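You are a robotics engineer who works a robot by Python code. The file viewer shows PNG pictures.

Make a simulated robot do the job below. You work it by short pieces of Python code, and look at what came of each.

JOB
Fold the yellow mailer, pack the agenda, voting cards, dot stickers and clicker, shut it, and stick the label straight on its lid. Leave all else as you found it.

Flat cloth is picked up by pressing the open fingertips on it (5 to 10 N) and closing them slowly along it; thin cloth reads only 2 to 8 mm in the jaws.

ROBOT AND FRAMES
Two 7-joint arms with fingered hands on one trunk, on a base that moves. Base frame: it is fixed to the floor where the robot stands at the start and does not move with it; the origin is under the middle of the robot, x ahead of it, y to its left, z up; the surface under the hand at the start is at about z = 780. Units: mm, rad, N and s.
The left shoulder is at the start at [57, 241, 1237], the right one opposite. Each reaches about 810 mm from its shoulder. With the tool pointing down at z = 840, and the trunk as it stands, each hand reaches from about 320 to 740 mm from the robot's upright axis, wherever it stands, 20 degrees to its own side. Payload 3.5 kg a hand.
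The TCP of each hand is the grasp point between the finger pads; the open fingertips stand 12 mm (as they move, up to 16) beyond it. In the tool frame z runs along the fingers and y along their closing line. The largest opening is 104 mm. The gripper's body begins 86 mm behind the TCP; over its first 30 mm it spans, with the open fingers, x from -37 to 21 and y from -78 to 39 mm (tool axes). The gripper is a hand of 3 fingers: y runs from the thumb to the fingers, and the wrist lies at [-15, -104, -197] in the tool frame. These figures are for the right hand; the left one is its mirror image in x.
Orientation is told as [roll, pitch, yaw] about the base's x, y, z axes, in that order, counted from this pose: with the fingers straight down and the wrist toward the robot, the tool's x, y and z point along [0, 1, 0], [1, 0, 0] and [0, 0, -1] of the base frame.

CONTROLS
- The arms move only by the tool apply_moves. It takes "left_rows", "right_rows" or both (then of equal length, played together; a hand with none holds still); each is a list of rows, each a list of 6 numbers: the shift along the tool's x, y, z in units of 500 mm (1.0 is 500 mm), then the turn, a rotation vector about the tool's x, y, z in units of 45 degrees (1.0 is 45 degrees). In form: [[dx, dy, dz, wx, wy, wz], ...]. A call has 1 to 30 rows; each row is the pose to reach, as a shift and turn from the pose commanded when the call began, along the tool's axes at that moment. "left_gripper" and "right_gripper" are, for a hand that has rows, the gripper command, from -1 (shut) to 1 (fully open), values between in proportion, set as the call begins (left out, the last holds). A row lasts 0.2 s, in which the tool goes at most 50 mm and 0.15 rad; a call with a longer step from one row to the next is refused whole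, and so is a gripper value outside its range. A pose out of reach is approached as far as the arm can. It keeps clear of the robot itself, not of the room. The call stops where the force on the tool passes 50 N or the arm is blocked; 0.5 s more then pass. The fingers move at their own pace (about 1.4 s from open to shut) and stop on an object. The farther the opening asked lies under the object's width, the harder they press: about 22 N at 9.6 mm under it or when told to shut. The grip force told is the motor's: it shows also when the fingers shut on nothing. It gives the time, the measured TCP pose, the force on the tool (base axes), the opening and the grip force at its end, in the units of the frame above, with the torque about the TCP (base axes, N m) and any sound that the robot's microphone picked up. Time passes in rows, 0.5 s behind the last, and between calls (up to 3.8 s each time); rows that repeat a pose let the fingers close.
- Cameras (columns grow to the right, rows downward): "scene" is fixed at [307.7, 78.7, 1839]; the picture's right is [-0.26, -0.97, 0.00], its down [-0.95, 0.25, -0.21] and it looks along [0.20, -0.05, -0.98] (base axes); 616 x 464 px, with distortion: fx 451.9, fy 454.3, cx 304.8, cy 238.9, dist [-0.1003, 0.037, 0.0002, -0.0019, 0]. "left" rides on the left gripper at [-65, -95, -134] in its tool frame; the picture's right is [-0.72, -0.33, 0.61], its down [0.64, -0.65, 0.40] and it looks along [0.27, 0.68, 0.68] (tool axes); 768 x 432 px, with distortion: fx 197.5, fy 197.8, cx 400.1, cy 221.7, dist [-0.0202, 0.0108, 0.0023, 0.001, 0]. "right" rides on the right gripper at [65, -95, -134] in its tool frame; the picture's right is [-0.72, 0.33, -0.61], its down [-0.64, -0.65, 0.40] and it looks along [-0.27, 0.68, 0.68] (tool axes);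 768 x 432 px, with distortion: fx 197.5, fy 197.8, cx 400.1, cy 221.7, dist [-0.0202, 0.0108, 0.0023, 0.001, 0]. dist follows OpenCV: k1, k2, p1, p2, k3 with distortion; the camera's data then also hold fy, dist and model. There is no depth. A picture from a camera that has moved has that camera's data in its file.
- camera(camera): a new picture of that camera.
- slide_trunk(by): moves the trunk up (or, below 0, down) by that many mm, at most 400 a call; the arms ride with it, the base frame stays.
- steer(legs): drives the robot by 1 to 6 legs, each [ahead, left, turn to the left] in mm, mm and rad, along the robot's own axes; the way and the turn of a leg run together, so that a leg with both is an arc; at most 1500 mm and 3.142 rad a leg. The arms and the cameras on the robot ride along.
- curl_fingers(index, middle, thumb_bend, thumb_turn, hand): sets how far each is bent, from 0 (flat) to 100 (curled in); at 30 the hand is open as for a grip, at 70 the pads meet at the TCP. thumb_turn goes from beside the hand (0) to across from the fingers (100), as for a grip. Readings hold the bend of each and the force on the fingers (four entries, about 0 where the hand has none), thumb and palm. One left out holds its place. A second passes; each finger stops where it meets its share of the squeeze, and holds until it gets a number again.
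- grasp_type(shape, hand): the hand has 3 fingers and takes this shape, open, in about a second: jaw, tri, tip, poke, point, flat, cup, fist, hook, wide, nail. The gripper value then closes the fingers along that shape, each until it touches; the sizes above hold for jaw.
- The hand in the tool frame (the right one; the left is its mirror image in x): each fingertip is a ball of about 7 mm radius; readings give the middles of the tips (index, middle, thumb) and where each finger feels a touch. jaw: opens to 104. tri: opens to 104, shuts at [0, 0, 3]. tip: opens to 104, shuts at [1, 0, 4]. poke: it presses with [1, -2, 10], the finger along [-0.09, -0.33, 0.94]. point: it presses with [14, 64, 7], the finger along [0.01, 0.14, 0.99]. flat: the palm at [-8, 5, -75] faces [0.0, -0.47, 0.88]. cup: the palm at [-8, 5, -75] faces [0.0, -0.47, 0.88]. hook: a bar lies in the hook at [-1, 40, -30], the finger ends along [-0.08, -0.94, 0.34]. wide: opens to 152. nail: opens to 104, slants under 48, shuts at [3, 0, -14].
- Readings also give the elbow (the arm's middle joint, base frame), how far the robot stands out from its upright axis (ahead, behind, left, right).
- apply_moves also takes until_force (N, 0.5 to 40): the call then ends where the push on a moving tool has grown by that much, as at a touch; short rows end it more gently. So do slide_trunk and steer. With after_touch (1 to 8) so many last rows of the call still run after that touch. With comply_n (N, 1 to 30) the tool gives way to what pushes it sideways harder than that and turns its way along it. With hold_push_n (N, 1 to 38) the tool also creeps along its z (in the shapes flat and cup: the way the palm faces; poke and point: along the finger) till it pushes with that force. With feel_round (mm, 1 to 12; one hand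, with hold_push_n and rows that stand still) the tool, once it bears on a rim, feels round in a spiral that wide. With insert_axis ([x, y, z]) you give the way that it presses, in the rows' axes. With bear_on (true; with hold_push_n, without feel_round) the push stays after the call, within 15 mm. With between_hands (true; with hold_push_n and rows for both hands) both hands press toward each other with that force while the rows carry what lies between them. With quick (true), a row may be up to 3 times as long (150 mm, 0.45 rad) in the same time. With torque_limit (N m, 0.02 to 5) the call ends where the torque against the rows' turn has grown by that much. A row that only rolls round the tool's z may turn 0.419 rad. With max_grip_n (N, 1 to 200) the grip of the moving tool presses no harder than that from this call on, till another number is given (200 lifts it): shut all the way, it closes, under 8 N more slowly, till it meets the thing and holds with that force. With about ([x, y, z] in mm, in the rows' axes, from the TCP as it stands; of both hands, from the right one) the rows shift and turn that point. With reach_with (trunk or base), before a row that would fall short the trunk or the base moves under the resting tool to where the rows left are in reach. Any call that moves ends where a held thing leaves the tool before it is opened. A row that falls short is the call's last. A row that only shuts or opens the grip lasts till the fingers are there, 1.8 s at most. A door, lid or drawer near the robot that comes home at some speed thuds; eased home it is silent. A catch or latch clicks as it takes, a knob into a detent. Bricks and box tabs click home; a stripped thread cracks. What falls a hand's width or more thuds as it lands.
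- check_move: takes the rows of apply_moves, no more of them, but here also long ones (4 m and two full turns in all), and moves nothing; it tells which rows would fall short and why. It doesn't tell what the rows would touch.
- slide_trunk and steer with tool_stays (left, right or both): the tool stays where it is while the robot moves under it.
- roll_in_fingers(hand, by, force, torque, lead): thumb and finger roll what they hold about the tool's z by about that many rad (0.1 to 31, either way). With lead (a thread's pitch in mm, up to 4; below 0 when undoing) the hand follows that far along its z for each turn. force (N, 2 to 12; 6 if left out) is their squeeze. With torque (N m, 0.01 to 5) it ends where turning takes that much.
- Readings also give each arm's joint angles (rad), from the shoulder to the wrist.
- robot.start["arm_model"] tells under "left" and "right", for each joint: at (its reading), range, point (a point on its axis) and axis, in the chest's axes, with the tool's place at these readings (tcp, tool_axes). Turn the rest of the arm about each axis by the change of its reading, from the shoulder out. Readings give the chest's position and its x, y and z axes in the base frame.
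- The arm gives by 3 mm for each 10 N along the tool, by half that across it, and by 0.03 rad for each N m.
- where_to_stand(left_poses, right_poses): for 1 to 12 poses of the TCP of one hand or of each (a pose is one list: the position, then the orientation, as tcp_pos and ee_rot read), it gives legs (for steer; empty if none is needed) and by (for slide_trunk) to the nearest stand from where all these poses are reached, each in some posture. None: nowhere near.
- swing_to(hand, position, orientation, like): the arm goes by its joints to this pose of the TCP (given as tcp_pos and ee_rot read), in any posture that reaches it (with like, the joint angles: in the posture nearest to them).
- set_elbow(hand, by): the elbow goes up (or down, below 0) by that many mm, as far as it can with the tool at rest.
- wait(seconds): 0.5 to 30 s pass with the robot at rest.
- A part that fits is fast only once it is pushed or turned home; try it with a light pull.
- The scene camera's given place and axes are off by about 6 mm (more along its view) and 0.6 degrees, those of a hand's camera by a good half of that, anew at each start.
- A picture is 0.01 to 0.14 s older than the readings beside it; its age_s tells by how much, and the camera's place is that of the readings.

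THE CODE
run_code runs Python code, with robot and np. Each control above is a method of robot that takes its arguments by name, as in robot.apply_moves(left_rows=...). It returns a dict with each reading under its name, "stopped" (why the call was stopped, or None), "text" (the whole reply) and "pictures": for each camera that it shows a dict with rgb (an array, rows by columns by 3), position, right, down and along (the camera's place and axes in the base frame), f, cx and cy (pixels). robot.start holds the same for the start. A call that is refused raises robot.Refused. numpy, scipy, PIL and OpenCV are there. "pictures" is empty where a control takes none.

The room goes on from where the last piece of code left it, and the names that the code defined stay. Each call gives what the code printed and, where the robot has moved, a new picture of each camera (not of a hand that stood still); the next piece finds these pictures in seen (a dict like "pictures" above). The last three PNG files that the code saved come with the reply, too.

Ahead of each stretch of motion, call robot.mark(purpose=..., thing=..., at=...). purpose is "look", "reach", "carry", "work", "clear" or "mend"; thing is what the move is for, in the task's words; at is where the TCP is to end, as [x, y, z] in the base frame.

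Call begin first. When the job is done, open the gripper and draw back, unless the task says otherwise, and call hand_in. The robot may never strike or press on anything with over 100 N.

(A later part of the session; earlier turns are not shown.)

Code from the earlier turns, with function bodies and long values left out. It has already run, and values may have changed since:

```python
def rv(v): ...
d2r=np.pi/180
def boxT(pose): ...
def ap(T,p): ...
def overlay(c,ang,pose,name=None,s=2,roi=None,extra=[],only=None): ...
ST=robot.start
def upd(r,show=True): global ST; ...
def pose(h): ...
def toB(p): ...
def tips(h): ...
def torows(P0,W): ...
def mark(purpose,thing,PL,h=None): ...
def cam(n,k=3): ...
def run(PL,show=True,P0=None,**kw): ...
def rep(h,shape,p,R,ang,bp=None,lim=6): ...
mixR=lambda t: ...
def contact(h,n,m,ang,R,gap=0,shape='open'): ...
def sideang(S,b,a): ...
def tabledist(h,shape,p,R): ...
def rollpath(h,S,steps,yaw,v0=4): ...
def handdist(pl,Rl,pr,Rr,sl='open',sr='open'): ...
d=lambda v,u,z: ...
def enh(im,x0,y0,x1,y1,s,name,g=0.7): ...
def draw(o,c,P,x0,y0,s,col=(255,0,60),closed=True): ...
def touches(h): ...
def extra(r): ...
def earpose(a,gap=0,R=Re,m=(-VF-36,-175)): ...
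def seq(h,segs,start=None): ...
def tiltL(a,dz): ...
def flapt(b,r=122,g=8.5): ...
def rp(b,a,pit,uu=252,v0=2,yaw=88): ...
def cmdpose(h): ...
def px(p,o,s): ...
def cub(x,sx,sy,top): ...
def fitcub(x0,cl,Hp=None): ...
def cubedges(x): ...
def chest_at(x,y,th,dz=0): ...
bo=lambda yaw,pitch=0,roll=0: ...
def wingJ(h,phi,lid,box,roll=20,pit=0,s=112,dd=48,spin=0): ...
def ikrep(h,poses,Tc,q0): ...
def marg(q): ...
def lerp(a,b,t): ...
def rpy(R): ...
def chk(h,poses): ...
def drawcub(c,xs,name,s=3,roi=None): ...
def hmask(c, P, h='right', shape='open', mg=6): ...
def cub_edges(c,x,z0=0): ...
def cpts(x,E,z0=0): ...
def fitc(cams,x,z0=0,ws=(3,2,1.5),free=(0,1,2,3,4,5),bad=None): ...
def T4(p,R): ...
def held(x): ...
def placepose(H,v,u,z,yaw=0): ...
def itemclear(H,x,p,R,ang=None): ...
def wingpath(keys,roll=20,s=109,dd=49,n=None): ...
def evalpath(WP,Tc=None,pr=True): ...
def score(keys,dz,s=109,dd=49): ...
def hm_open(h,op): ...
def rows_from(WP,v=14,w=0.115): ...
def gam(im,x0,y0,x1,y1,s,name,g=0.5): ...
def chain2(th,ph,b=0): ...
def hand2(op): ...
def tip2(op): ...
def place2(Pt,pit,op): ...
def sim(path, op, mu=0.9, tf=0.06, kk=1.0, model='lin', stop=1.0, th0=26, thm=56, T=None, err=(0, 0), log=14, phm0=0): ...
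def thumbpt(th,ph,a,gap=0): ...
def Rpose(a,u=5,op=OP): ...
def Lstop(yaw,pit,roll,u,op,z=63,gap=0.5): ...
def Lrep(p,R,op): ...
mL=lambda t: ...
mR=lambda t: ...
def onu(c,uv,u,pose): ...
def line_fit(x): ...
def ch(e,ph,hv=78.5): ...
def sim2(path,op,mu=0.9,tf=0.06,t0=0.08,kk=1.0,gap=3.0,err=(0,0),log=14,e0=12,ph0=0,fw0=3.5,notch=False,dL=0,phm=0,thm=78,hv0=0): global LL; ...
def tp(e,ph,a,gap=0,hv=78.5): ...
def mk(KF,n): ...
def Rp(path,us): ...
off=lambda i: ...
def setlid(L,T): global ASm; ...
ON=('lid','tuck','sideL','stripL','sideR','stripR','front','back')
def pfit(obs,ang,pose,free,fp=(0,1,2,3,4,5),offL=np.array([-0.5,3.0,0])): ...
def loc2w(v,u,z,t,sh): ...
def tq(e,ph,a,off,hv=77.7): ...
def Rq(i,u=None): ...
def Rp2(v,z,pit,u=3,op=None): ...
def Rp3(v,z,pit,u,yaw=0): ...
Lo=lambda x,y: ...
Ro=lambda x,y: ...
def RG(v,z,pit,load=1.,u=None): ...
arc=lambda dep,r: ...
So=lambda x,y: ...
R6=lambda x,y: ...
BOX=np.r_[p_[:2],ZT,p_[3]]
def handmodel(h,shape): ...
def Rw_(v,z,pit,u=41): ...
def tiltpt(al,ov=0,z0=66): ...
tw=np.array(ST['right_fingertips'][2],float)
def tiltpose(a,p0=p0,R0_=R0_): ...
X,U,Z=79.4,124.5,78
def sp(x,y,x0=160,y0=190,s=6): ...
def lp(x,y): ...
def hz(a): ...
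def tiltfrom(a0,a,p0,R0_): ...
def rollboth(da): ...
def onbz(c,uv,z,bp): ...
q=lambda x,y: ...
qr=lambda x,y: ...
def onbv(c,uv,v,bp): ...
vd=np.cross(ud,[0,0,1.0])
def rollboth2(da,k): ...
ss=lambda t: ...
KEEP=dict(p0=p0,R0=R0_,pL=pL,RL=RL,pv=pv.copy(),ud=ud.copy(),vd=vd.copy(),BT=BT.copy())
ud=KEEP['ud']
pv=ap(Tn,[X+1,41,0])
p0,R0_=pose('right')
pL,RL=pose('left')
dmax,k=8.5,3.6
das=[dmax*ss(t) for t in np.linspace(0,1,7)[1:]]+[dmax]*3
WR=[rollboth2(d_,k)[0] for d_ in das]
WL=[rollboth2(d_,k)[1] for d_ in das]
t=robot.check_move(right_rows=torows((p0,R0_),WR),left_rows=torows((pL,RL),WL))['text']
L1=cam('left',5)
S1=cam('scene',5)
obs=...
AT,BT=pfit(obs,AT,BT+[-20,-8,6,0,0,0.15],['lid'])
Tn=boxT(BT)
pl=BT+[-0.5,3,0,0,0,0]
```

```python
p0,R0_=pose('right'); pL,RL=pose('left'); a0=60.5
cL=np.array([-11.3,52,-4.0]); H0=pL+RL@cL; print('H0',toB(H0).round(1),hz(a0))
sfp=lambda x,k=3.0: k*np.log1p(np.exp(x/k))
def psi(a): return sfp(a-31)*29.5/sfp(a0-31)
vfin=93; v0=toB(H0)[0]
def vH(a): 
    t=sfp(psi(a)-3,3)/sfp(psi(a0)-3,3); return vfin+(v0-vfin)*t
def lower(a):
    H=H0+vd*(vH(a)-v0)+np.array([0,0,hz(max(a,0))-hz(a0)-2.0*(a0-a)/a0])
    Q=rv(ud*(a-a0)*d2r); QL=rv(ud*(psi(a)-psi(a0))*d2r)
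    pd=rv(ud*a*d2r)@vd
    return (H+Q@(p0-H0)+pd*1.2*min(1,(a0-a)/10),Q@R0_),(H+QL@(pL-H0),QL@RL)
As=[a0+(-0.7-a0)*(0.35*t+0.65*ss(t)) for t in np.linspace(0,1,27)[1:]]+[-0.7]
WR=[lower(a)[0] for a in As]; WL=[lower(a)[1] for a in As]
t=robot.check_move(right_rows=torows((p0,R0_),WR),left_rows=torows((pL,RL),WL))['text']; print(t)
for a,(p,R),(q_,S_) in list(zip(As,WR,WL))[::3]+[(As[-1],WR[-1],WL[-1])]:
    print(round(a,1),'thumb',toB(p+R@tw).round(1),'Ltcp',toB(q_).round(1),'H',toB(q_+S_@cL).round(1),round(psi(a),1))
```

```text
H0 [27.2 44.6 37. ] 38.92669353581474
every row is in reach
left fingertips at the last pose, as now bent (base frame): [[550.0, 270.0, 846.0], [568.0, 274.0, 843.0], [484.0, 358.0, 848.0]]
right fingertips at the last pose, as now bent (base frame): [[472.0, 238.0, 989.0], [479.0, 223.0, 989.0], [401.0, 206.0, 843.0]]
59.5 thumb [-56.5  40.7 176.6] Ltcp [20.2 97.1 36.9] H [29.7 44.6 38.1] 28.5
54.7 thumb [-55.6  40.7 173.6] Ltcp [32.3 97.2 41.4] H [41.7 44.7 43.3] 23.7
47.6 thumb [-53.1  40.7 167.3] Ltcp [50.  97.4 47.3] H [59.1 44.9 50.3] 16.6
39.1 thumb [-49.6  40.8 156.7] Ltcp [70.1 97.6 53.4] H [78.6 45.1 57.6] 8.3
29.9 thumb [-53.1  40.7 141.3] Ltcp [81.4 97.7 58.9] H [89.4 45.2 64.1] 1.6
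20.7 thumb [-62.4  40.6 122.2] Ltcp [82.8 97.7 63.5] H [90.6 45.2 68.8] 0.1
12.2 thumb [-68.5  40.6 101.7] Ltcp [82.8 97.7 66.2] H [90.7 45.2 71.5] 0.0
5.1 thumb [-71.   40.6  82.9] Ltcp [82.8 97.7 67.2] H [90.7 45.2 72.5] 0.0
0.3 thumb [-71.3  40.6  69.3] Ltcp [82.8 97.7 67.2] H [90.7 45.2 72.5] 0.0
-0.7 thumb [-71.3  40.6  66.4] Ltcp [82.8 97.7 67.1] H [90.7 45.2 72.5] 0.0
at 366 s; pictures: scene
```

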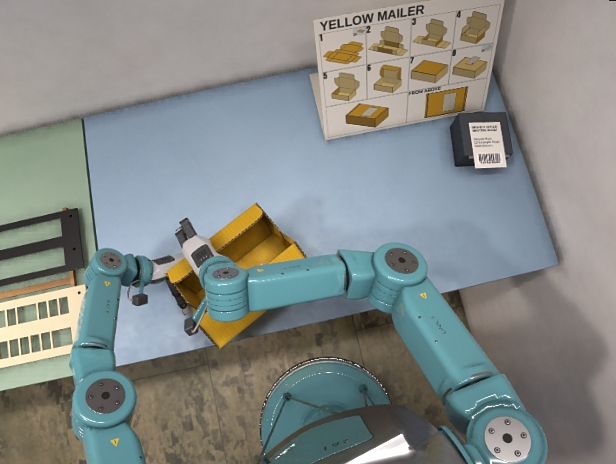

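```python
As=[a0+(-1.6-a0)*(0.3*t+0.7*ss(t)) for t in np.linspace(0,1,27)[1:]]
WR=[lower(a)[0] for a in As]; WL=[lower(a)[1] for a in As]
PL={'right':WR,'left':WL}; mark('mend','yellow mailer',PL,'right')
r=run(PL,P0={'right':(p0,R0_),'left':(pL,RL)})
print(toB(tips('right')).round(1), toB(tips('left')+0).round(1))
print(ST['right_touch'],ST['left_touch'])
R1=cam('right');L1=cam('left');S1=cam('scene',5)
gam(R1['rgb'],100,100,560,432,2.5,'a.png',0.5)
gam(L1['rgb'],300,0,768,432,2.2,'b.png',0.6)
gam(S1['rgb'],160,190,320,350,6,'c.png',0.7)
```

```text
t 369.4 stopped: stopped in row 15 (right hand): the force on the tool passed its limit at 51 N (the readings are from after the stop); the commanded pose is now the measured one {}
  l box [78.7 96.1 61. ] rot [-0.24  0.02 -0.87] F [-0.6, 0.1, -0.6] T [0.02, -0.05, -0.01] open 96.5 grip 0.1 ff [0.0, 0.0, 0.0, 0.0, 0.1, 0.0] q [ 1.62  0.36 -2.21  0.98 -0.4   0.68  2.14]
  r box [ 25.6  43.4 199.2] rot [ 0.02 -0.45  0.38] F [-0.5, -0.6, 7.9] T [-0.24, 0.53, 0.02] open 151.7 grip 0.1 ff [0.0, 0.0, 0.0, 0.0, 7.0, 0.0] q [ 1.08  0.22 -1.3   1.92 -0.02 -1.5   1.23]
  >> ['stops so far: 1, the hardest at 51 N', 'stopped in row 15 (right hand): the force on the tool passed its limit at 51 N (the readings are from after the stop); the commanded pose is now the measured one']
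[[ 93.1  50.  247.4]
 [ 94.1  32.4 246.8]
 [-52.1  44.7 175.9]] [[ 91.1  39.6  58.2]
 [106.9  43.3  53.7]
 [ 58.3 151.9  60.5]]
[None, None, [2.4, -82.1, -8.0]] [[-11.5, 55.2, -3.8], None, None]
at 370 s; hardest force stop 51 N; pictures: scene, right, left, a.png, b.png, c.png
```

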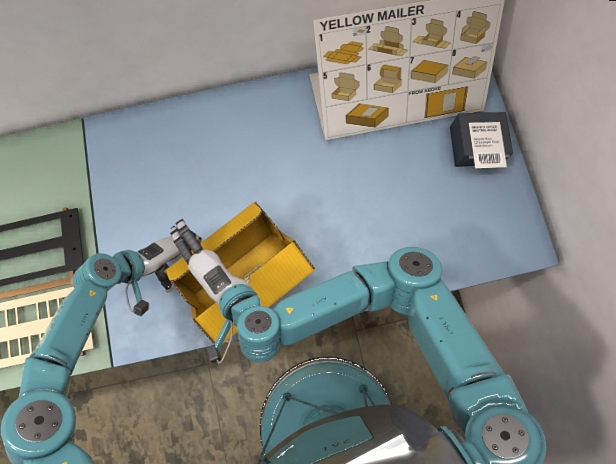

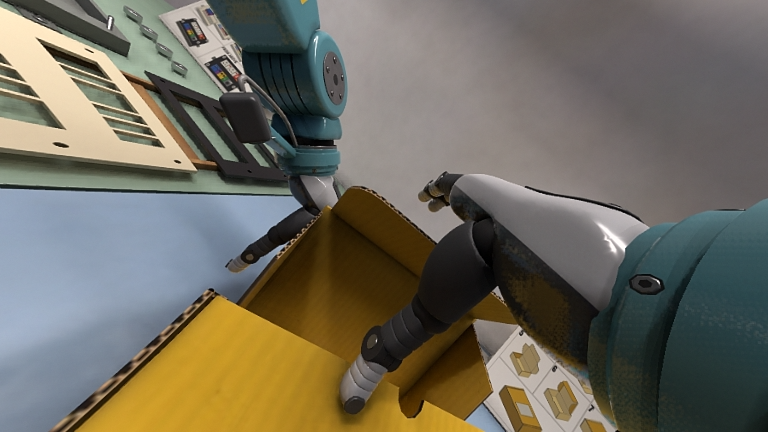

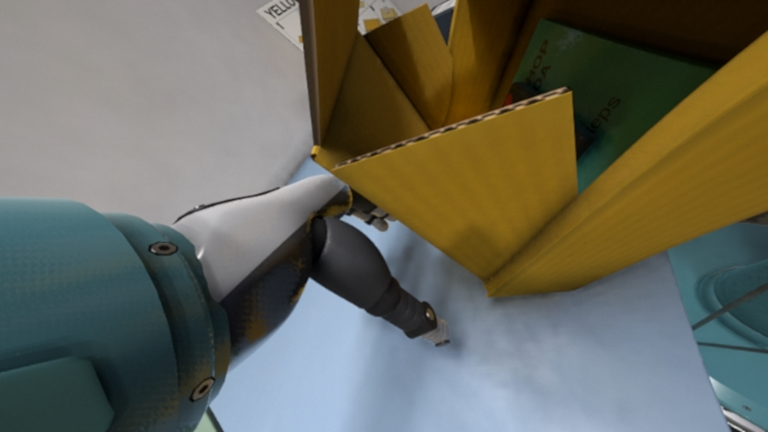

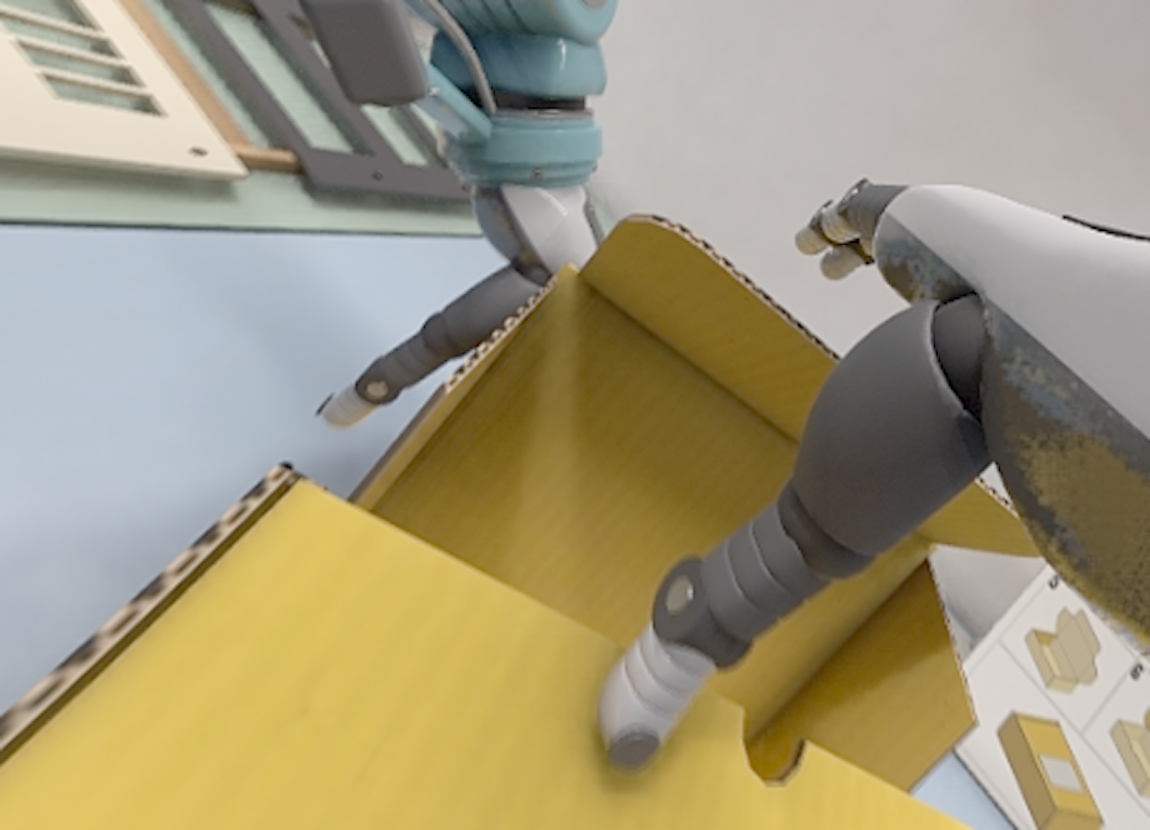

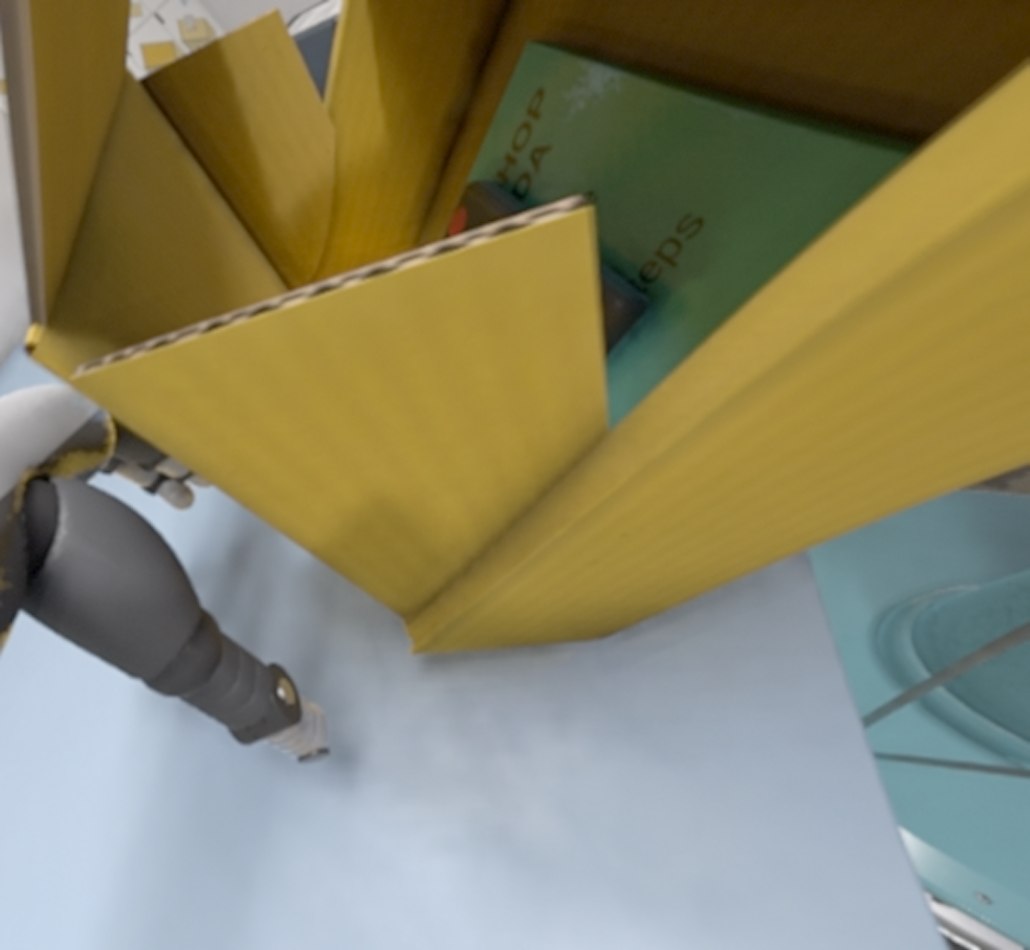

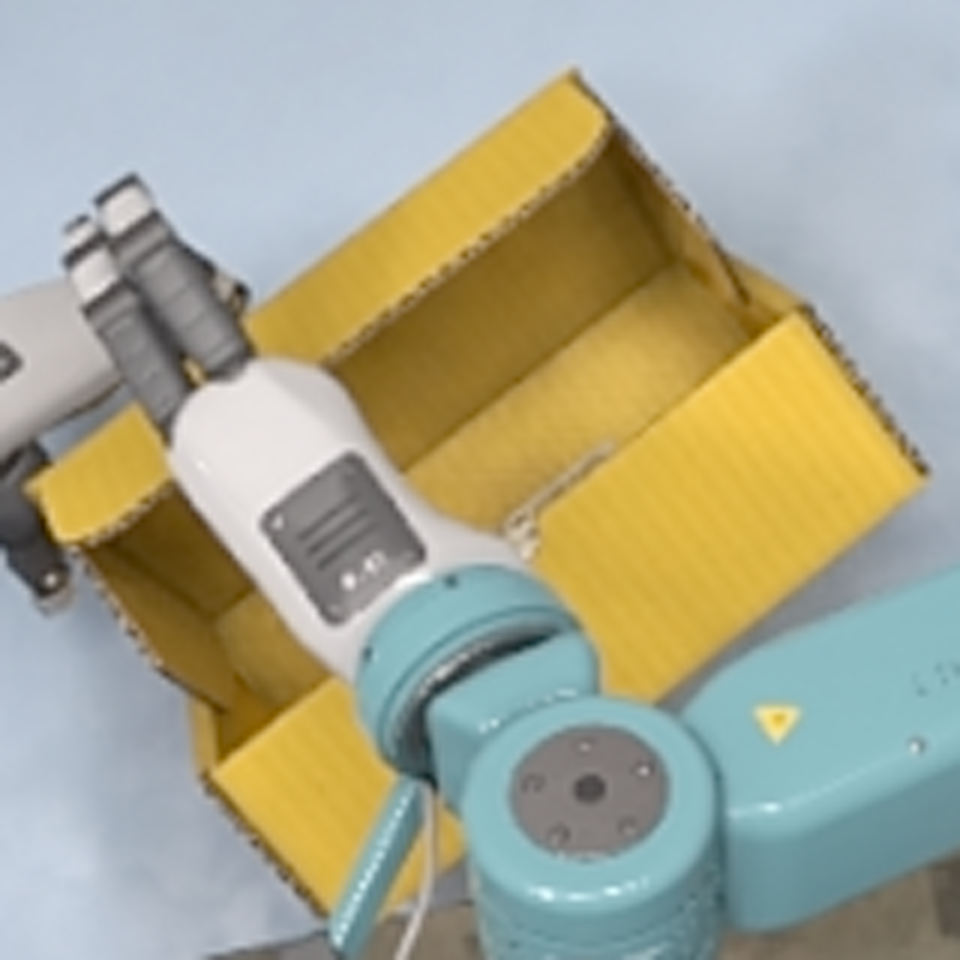

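```python
r=upd(robot.wait(seconds=0.5))
print(ST['right_touch'],ST['right_fingertips'],r.get('right_mean force'))
R1=cam('right');L1=cam('left');S1=cam('scene',6)
gam(R1['rgb'],100,100,560,432,2.5,'a.png',0.5)
gam(L1['rgb'],300,0,768,432,2.2,'b.png',0.6)
gam(S1['rgb'],160,190,320,350,6,'c.png',0.7)
```

```text
t 373.0 stopped: None {}
  l box [78.3 96.  60.9] rot [-0.24  0.02 -0.87] F [-0.3, -0.1, 1.3] T [0.01, 0.0, 0.02] open 96.5 grip 0.0 ff [0.1, 0.0, 0.0, 0.0, 0.1, 0.0] q [ 1.62  0.35 -2.21  0.98 -0.4   0.68  2.14]
  r box [ 24.3  43.4 199.5] rot [ 0.02 -0.47  0.38] F [-2.4, 0.8, 9.7] T [-0.25, 0.79, -0.14] open 151.8 grip 0.1 ff [0.0, 0.1, 0.0, 0.0, 9.5, 0.0] q [ 1.07  0.22 -1.31  1.92 -0.05 -1.5   1.24]
[None, None, [0.4, -84.2, -9.8]] [[6.6, 81.8, -13.7], [-11.0, 82.4, -13.0], [0.5, -85.1, -15.0]] [-1.61, 0.82, 10.31]
at 374 s; pictures: scene, a.png, b.png, c.png
```

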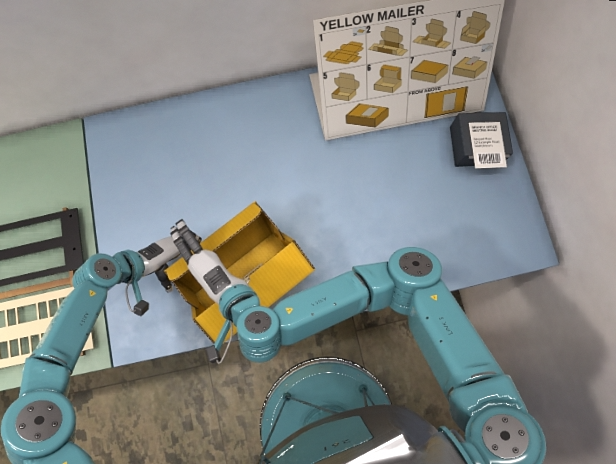

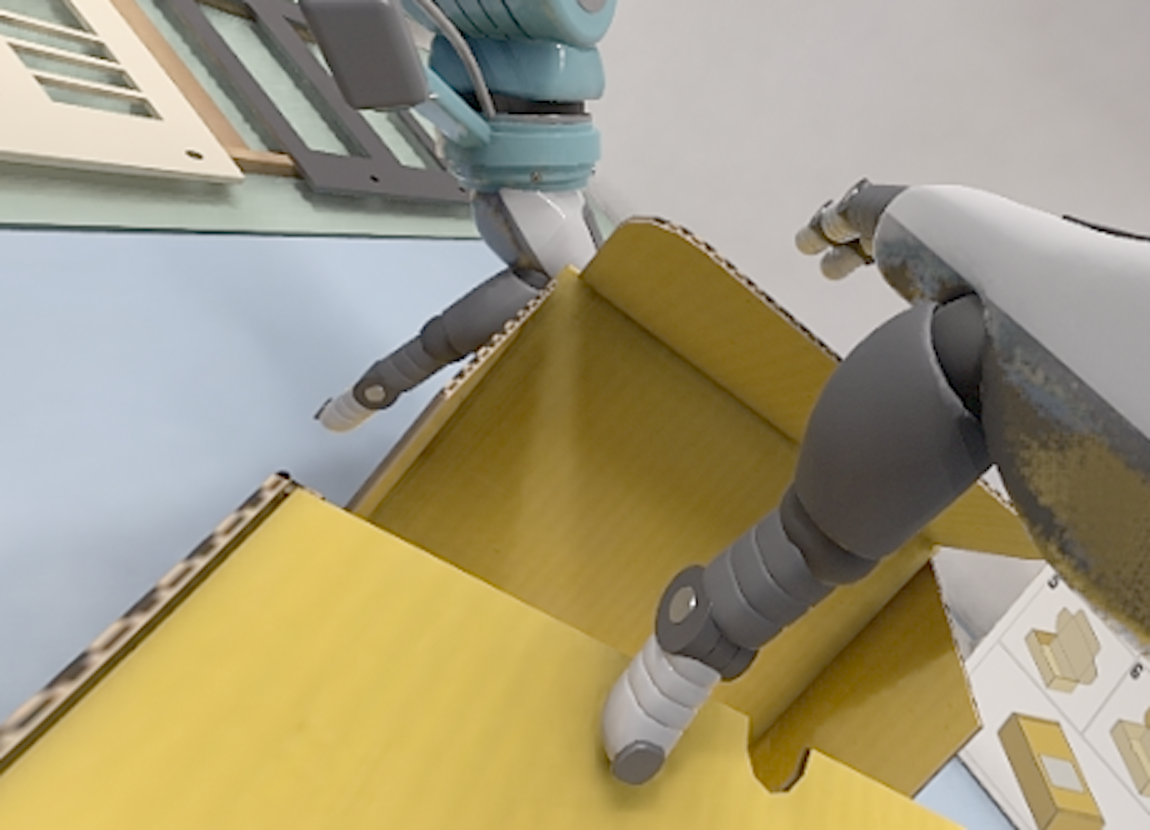

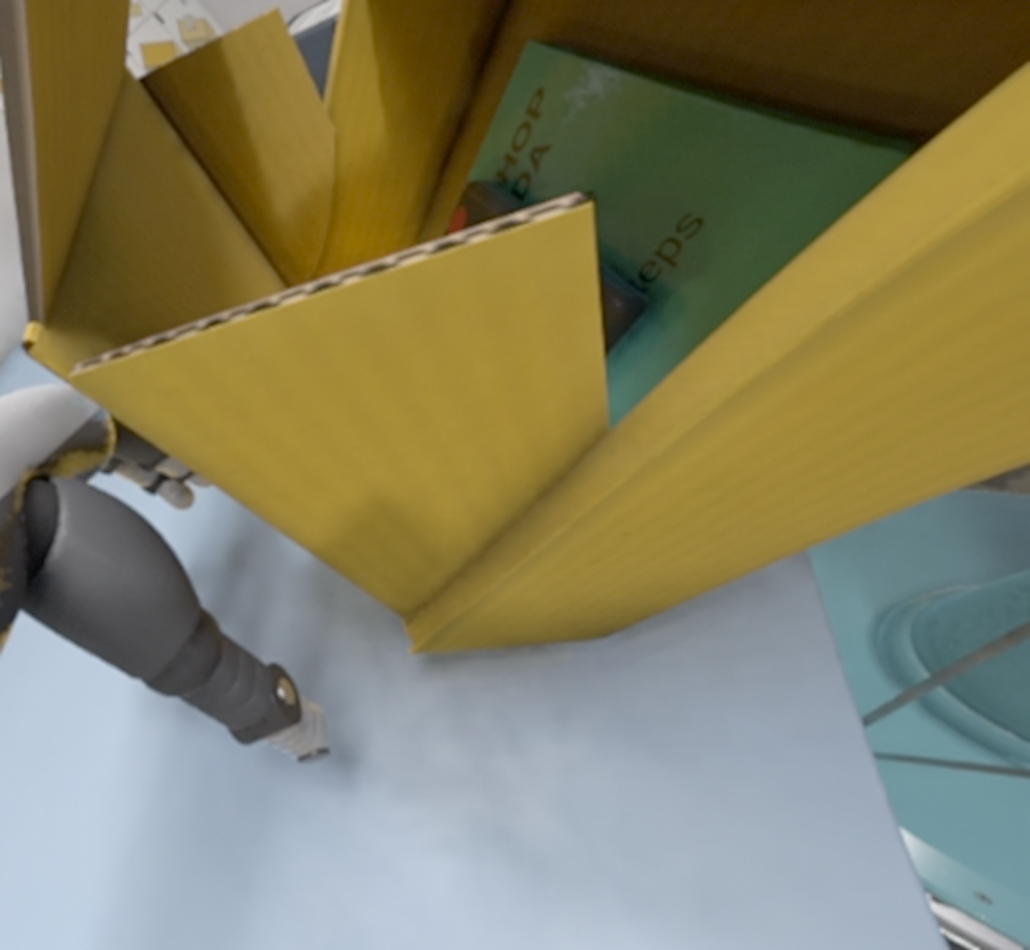

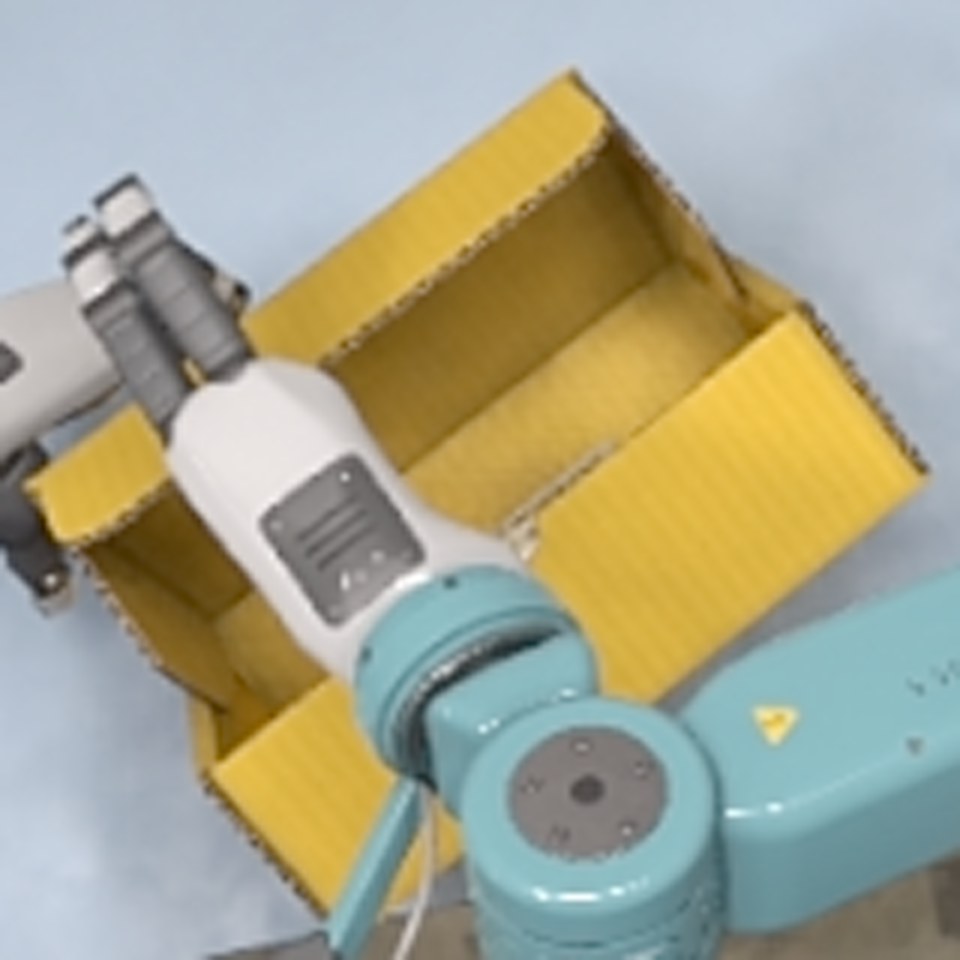

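```python
def rp(x,y): return (100+x/2.5,100+y/2.5)
obs=[(S1,'floor',[-X-1,-U,Z],sp(808,303)),(S1,'floor',[-X-1,-U,0],sp(934,468)),(S1,'floor',[-X-1,U,Z],sp(196,778)),
(S1,'lid',[310.3,-112,0],sp(576,66)),(S1,'lid',[310.3,112,0],sp(22,484)),(S1,'floor',[78,-112,76],sp(682,260)),(S1,'floor',[78,112,76],sp(212,615)),
(L1,'floor',[X+1,U,0],lp(603,638)),(L1,'floor',[X+1,U,Z],lp(414,655)),(L1,'lid',[310.3,112,0],lp(28,345)),
(R1,'floor',[-X-1,U,Z],rp(276,470)),(R1,'lid',[310.3,112,0],rp(568,265))]
AT,BT=pfit(obs,AT,BT,['lid']); print(np.degrees(BT[3:]))
Tn=boxT(BT); rb=ap(Tn,[[X+1,124,0],[X+1,41,0],[X+1,-124,0]]); print('rear bottom',rb.round(1),toB(rb).round(1))
Ti=np.linalg.inv(Tn); print('thumb in box',ap(Ti,tips('right')[2]).round(1)); p0,R0_=pose('right'); print('touch in box',ap(Ti,p0+R0_@np.array(ST['right_touch'][2])).round(1))
pl=BT+[-0.5,3,0,0,0,0]
print('agenda',[onbz(L1,np.array(lp(*x))-0.5,12,pl).round(1) for x in ((530,42),(912,147))])
print(rep('left',98,*pose('left'),AT,pl,30))
print(rep('right','wide',p0,R0_,AT,BT,30))
overlay(L1,AT,pl,'a.png',2,(300,0,768,432),only=ON)
overlay(R1,AT,BT,'b.png',2,(100,100,560,432),only=ON)
```

```text
[411.383 164.962 852.54    0.416  -0.007   1.08 ] {'lid': 52.5} res [0.5 3.  3.  1.5 3.3 2.2 1.5 0.7 2.7 0.7 1.4 0.4]
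[23.834 -0.396 61.877]
rear bottom [[395.7 293.3 780.9]
 [429.5 217.5 781.4]
 [496.6  66.8 782.3]] [[ -44.4  123.6    0.1]
 [ -40.4   40.7    0.6]
 [ -32.5 -124.1    1.5]]
thumb in box [-81.1  43.5  66.2]
touch in box [-75.8  43.4  67. ]
agenda [array([-54.5, -67.9,  12. ]), array([-52.7,  71.8,  12. ])]
{'lid/thumb': 18.0, 'lid/palm': 18.1, 'tuck/palm': 21.6, 'wingL/thumb': 18.0, 'wingL/palm': 18.1}
{'front/thumb': -6.3}
at 374 s; pictures: a.png, b.png
```

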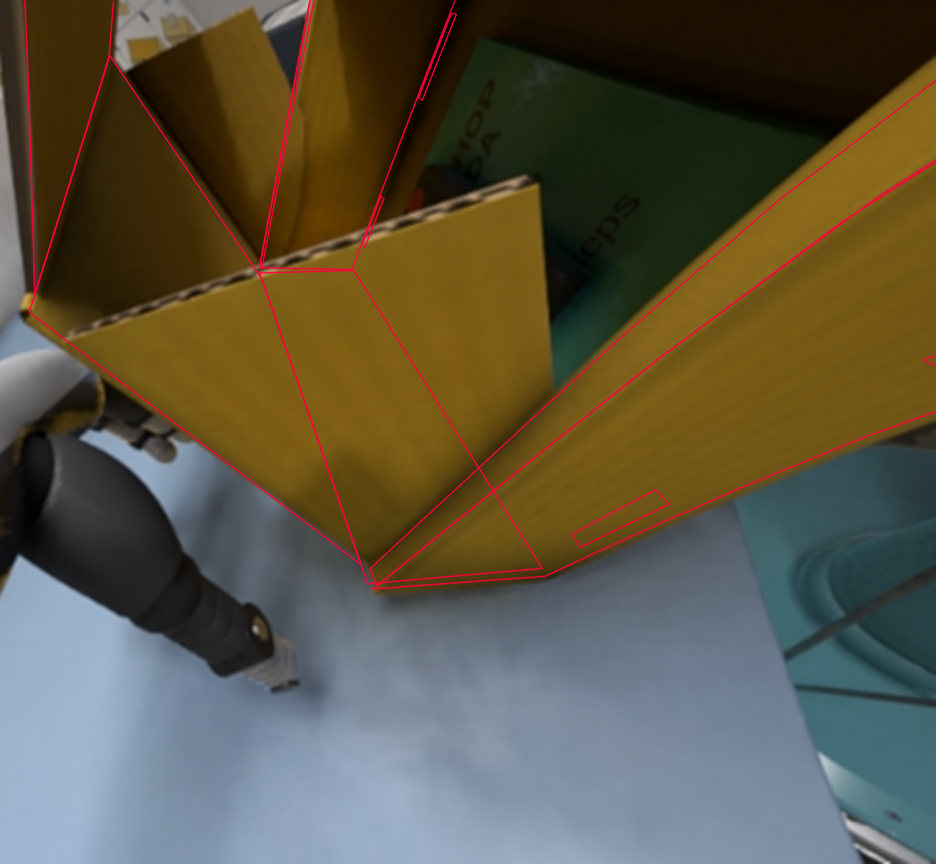

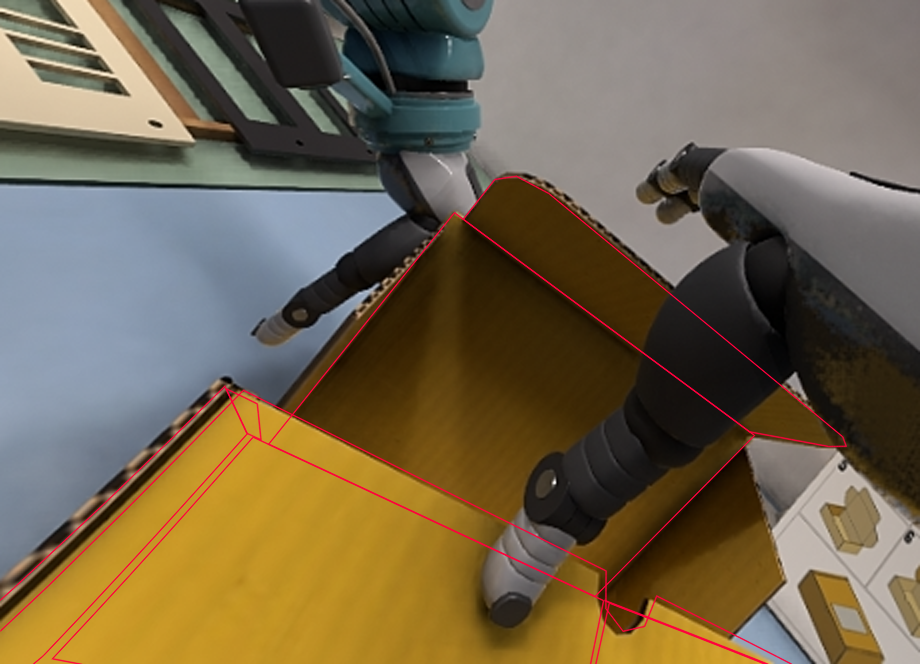

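```python
ud=Tn[:3,1].copy(); ud[2]=0; ud/=np.linalg.norm(ud); vd=np.cross(ud,[0,0,1.0])
pv=rb[1].copy(); pv[2]=BOX[2]; a0=61.9
th0=p0+R0_@tw
def pivR(a,dp):
    Q=rv(ud*(a-a0)*d2r); R=rv(-ud*dp*d2r)@R0_
    return pv+Q@(th0-pv)-R@tw,R
for a in (40,35,30,25,20):
    for dp in (0,10,20):
        if 27+dp<62-a-3: continue
        p,R=pivR(a,dp)
        t=robot.check_move(right_rows=torows((p0,R0_),[pivR((a+a0)/2,dp/2),(p,R)]))['text']
        print(a,27+dp,toB(p+R@tw).round(0),t.split('\n')[0][:130])
```

```text
40 27 [-121.   41.  157.] every row is in reach
40 37 [-121.   41.  157.] every row is in reach
40 47 [-121.   41.  157.] every row is in reach
35 27 [-134.   40.  149.] every row is in reach
35 37 [-134.   40.  149.] every row is in reach
35 47 [-134.   40.  149.] every row is in reach
30 37 [-147.   39.  140.] every row is in reach
30 47 [-147.   39.  140.] right hand would fall short: row 2 (row 2: the arm would meet the robot's body; short by 8.0 mm and 0.035 rad; the last pose is in
25 37 [-159.   39.  131.] right hand would fall short: row 2 (row 2: the arm would meet the robot's body; short by 3.0 mm and 0.0 rad; the last pose is in r
25 47 [-159.   39.  131.] right hand would fall short: row 2 (row 2: the arm would meet the robot's body; short by 20.0 mm and 0.07 rad; the last pose is in
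20 47 [-170.   38.  120.] right hand would fall short: row 2 (row 2: the arm would meet the robot's body; short by 30.0 mm and 0.087 rad; the last pose is i
at 377 s; pictures: scene
```

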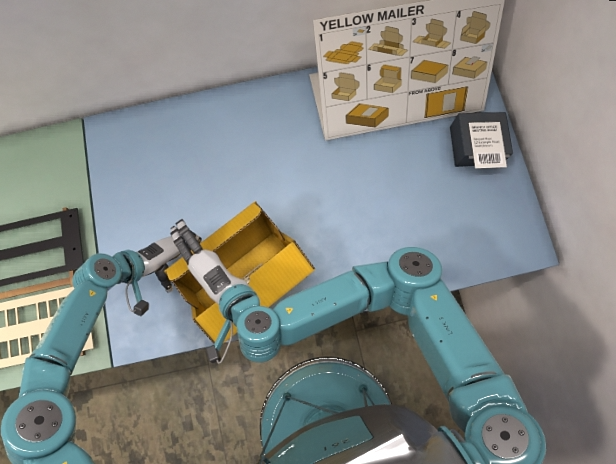

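```python
ts=np.linspace(0,1,14)[1:]
W=[pivR(a0+(36-a0)*(0.25*t+0.75*ss(t)),8*ss(t)) for t in ts]; W+=[W[-1]]
PL={'right':W}; mark('mend','yellow mailer',PL)
pd=rv(ud*70*d2r)@vd; print(pd)
r=run(PL,P0={'right':(p0,R0_)},hold_push_n=8,insert_axis=[float(x) for x in R0_.T@pd],bear_on=True)
print(toB(tips('right')).round(1), ST['right_touch'])
R1=cam('right');L1=cam('left');S1=cam('scene',5)
gam(R1['rgb'],100,100,560,432,2.5,'a.png',0.5)
gam(L1['rgb'],300,0,768,432,2.2,'b.png',0.6)
gam(S1['rgb'],160,210,320,370,6,'c.png',0.7)
```

```text
[ 0.312  0.139 -0.94 ]
t 380.4 stopped: None {}
  l box [78.9 95.9 60.6] rot [-0.24  0.02 -0.87] F [-0.2, -0.4, -0.5] T [0.02, 0.02, -0.02] open 96.5 grip 0.0 ff [0.0, 0.1, 0.1, 0.1, 0.1, 0.0] q [ 1.62  0.35 -2.21  0.98 -0.4   0.68  2.14]
  r box [-48.8  37.8 168.6] rot [ 0.02 -0.63  0.37] F [0.2, -0.7, 1.2] T [-0.02, -0.04, 0.01] open 151.8 grip 0.2 ff [0.1, 0.0, 0.0, 0.0, 0.1, 0.0] q [ 0.89  0.31 -1.49  2.13 -0.44 -1.58  1.35]
  >> ['stops so far: 1, the hardest at 51 N']
[[   9.3   44.1  227.8]
 [  10.4   26.6  227.3]
 [-123.8   38.4  132.8]] [None, None, [0.4, -84.2, -9.8]]
at 382 s; pictures: scene, right, a.png, b.png, c.png
```

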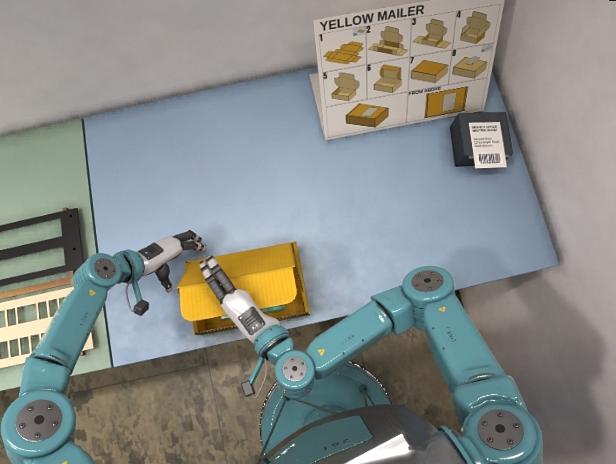

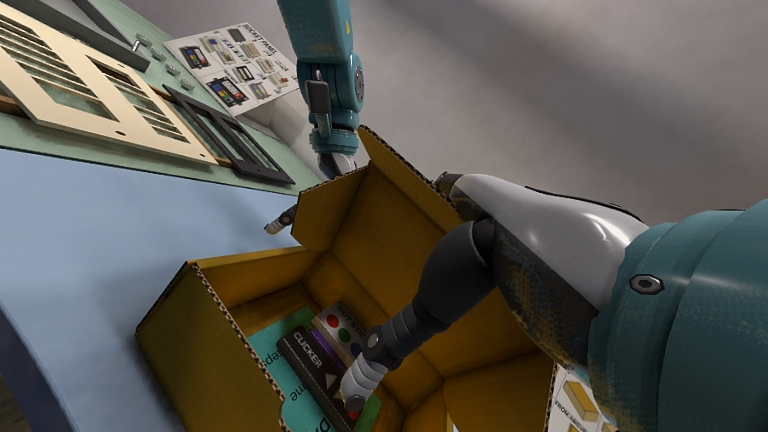

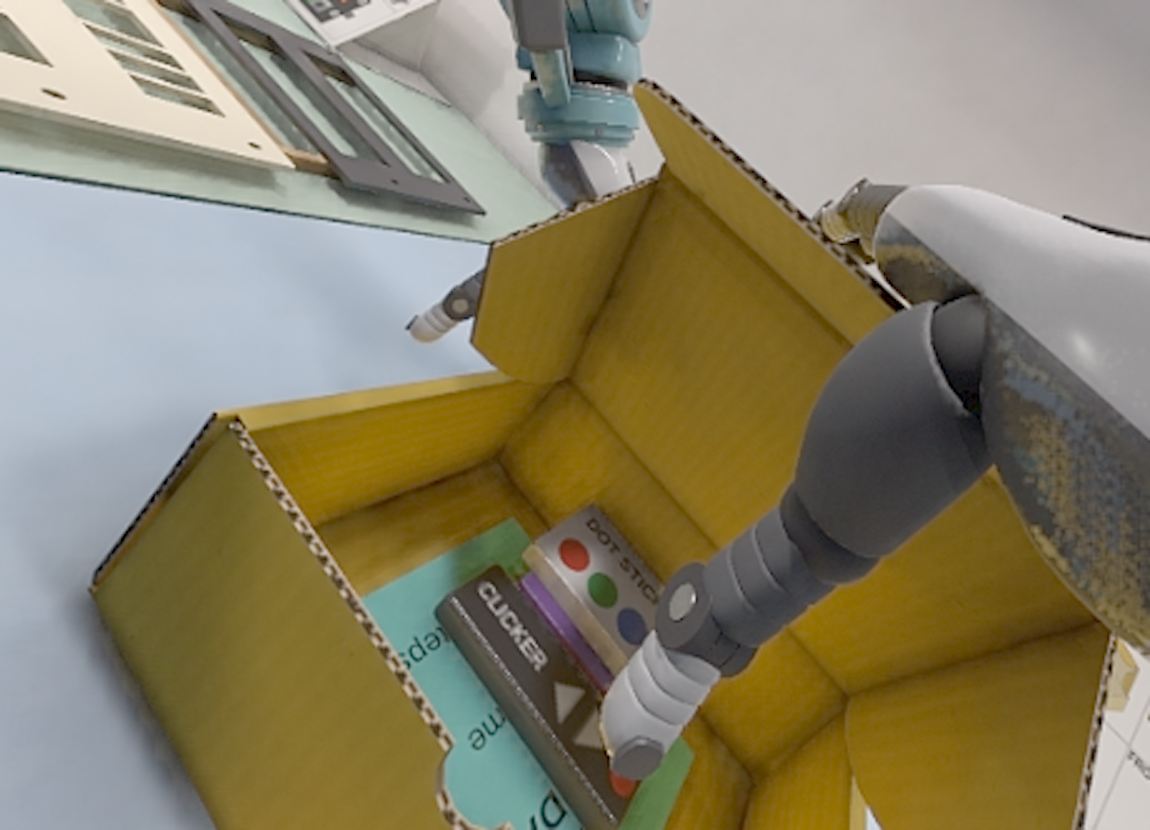

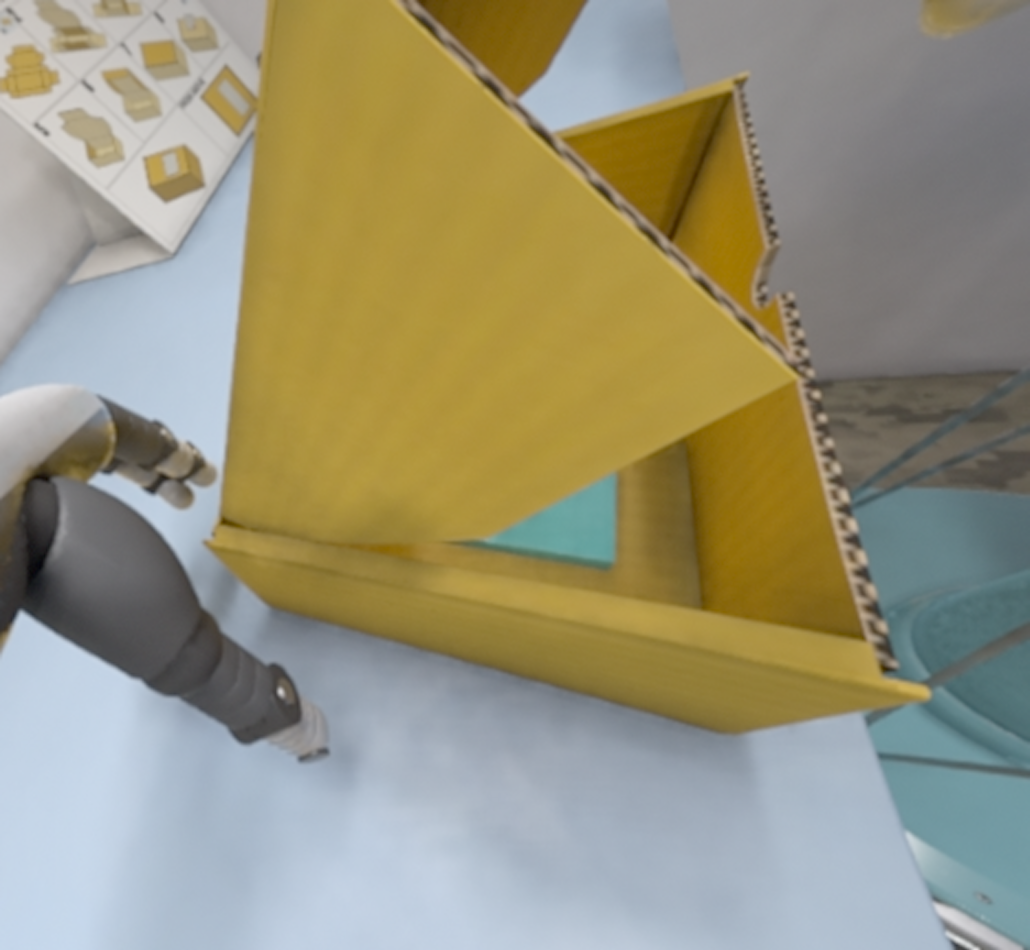

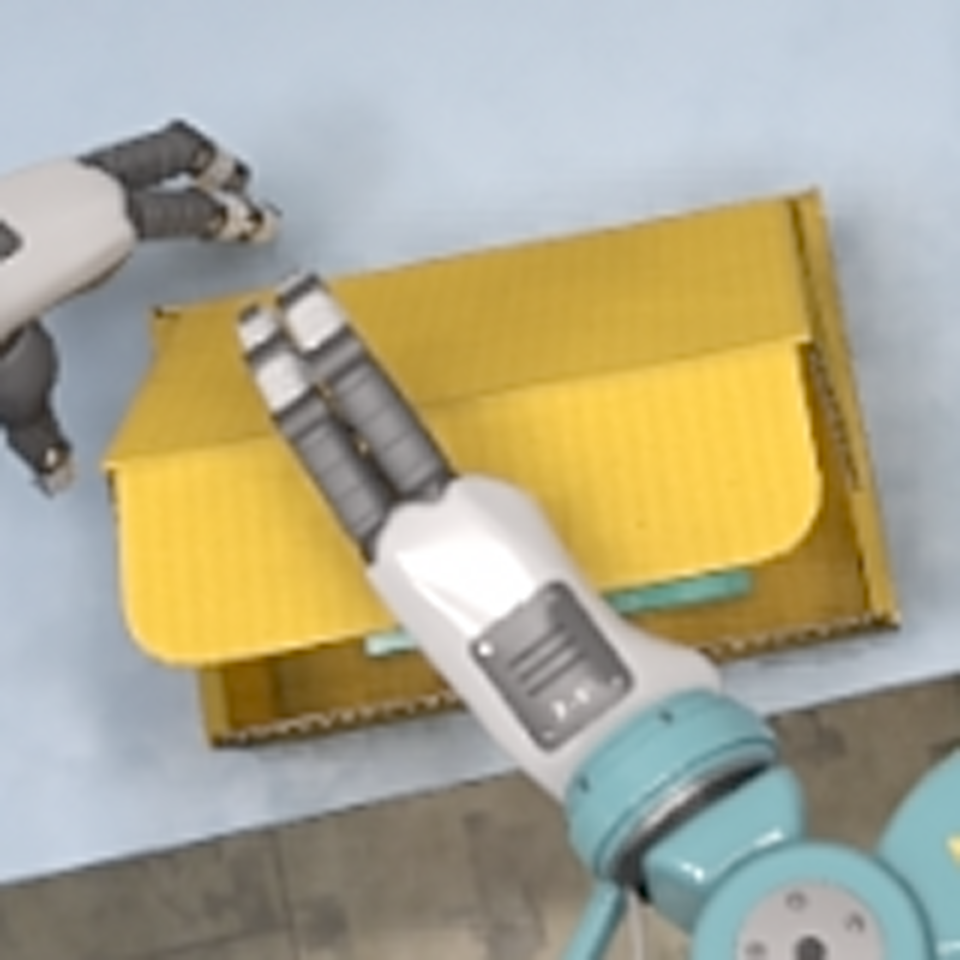

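```python
print(r['text'])
r=upd(robot.wait(seconds=0.5)); print([l for l in r['text'].split('\n') if 'press' in l or 'sound' in l or 'mean' in l])
R1=cam('right');L1=cam('left');S1=cam('scene',6)
gam(R1['rgb'],100,100,560,432,2.5,'a.png',0.5)
gam(L1['rgb'],300,0,768,432,2.2,'b.png',0.6)
gam(S1['rgb'],160,210,320,370,6,'c.png',0.7)
```

```text
t: 380.4
left_tcp_pos: [520.6, 312.2, 841.4]
left_ee_rot: [-0.245, 0.018, -0.867]
left_contact_force: [-0.2, -0.4, -0.5]
left_ft_torque: [0.02, 0.02, -0.02]
left_opening: 96.5
left_grasp_force: 0.0
left_shape: jaw
left_bend: [31.0, 30.0, 33.0, 97.0]
left_finger forces: [0.0, 0.1, 0.1, 0.1, 0.1, 0.0]
left_fingertips: [[-6.1, 57.5, 3.3], [10.6, 59.2, 3.8], [-0.7, -59.4, 1.8]]
left_joint angles: [1.618, 0.354, -2.21, 0.983, -0.403, 0.675, 2.138]
left_elbow: [272.2, 488.4, 1175.3]
right_tcp_pos: [422.7, 211.7, 949.4]
right_ee_rot: [0.016, -0.627, 0.371]
right_contact_force: [0.2, -0.7, 1.2]
right_still pressing with: 8
right_ft_torque: [-0.02, -0.04, 0.01]
right_opening: 151.8
right_grasp_force: 0.2
right_shape: wide
right_bend: [14.0, 16.0, 0.0, 100.0]
right_finger forces: [0.1, 0.0, 0.0, 0.0, 0.1, 0.0]
right_fingertips: [[6.6, 81.8, -13.7], [-11.0, 82.4, -13.0], [0.8, -81.7, -15.0]]
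right_joint angles: [0.892, 0.312, -1.491, 2.135, -0.443, -1.576, 1.347]
right_elbow: [310.4, -145.6, 1005.0]
right joints allow a turn about the tool's z of: [1.047, -2.094]
trunk travel left (down, up): [-311.0, 443.0]
robot x, y, heading: [-17.3, 101.7, 0.194]
stands out: [626.0, 240.0, 400.0, 365.0]
chest position: [28.4, 111.1, 1217.4]
chest axes: [[0.975, 0.1877, -0.1189], [-0.189, 0.982, 0.0], [0.1168, 0.0225, 0.9929]]
stops so far: 1, the hardest at 51 N
t 384.1 stopped: None {}
  l box [78.8 95.9 60.5] rot [-0.24  0.02 -0.87] F [0.0, -0.3, -0.8] T [-0.02, 0.02, -0.02] open 96.5 grip 0.1 ff [0.0, 0.1, 0.0, 0.1, 0.0, 0.0] q [ 1.62  0.35 -2.21  0.98 -0.4   0.68  2.14]
  r box [-40.7  38.6 156.1] rot [ 0.02 -0.62  0.37] F [-0.9, -0.5, 0.3] T [-0.03, 0.05, -0.03] open 151.8 grip 0.1 ff [0.1, 0.0, 0.1, 0.1, 0.1, 0.6] q [ 0.88  0.31 -1.49  2.08 -0.46 -1.53  1.37]
['left_mean force: [-0.02, -0.09, 0.14]', 'right_mean force: [-0.1, -0.01, 0.42]', 'right_still pressing with: 8']
at 385 s; pictures: scene, right, a.png, b.png, c.png
```

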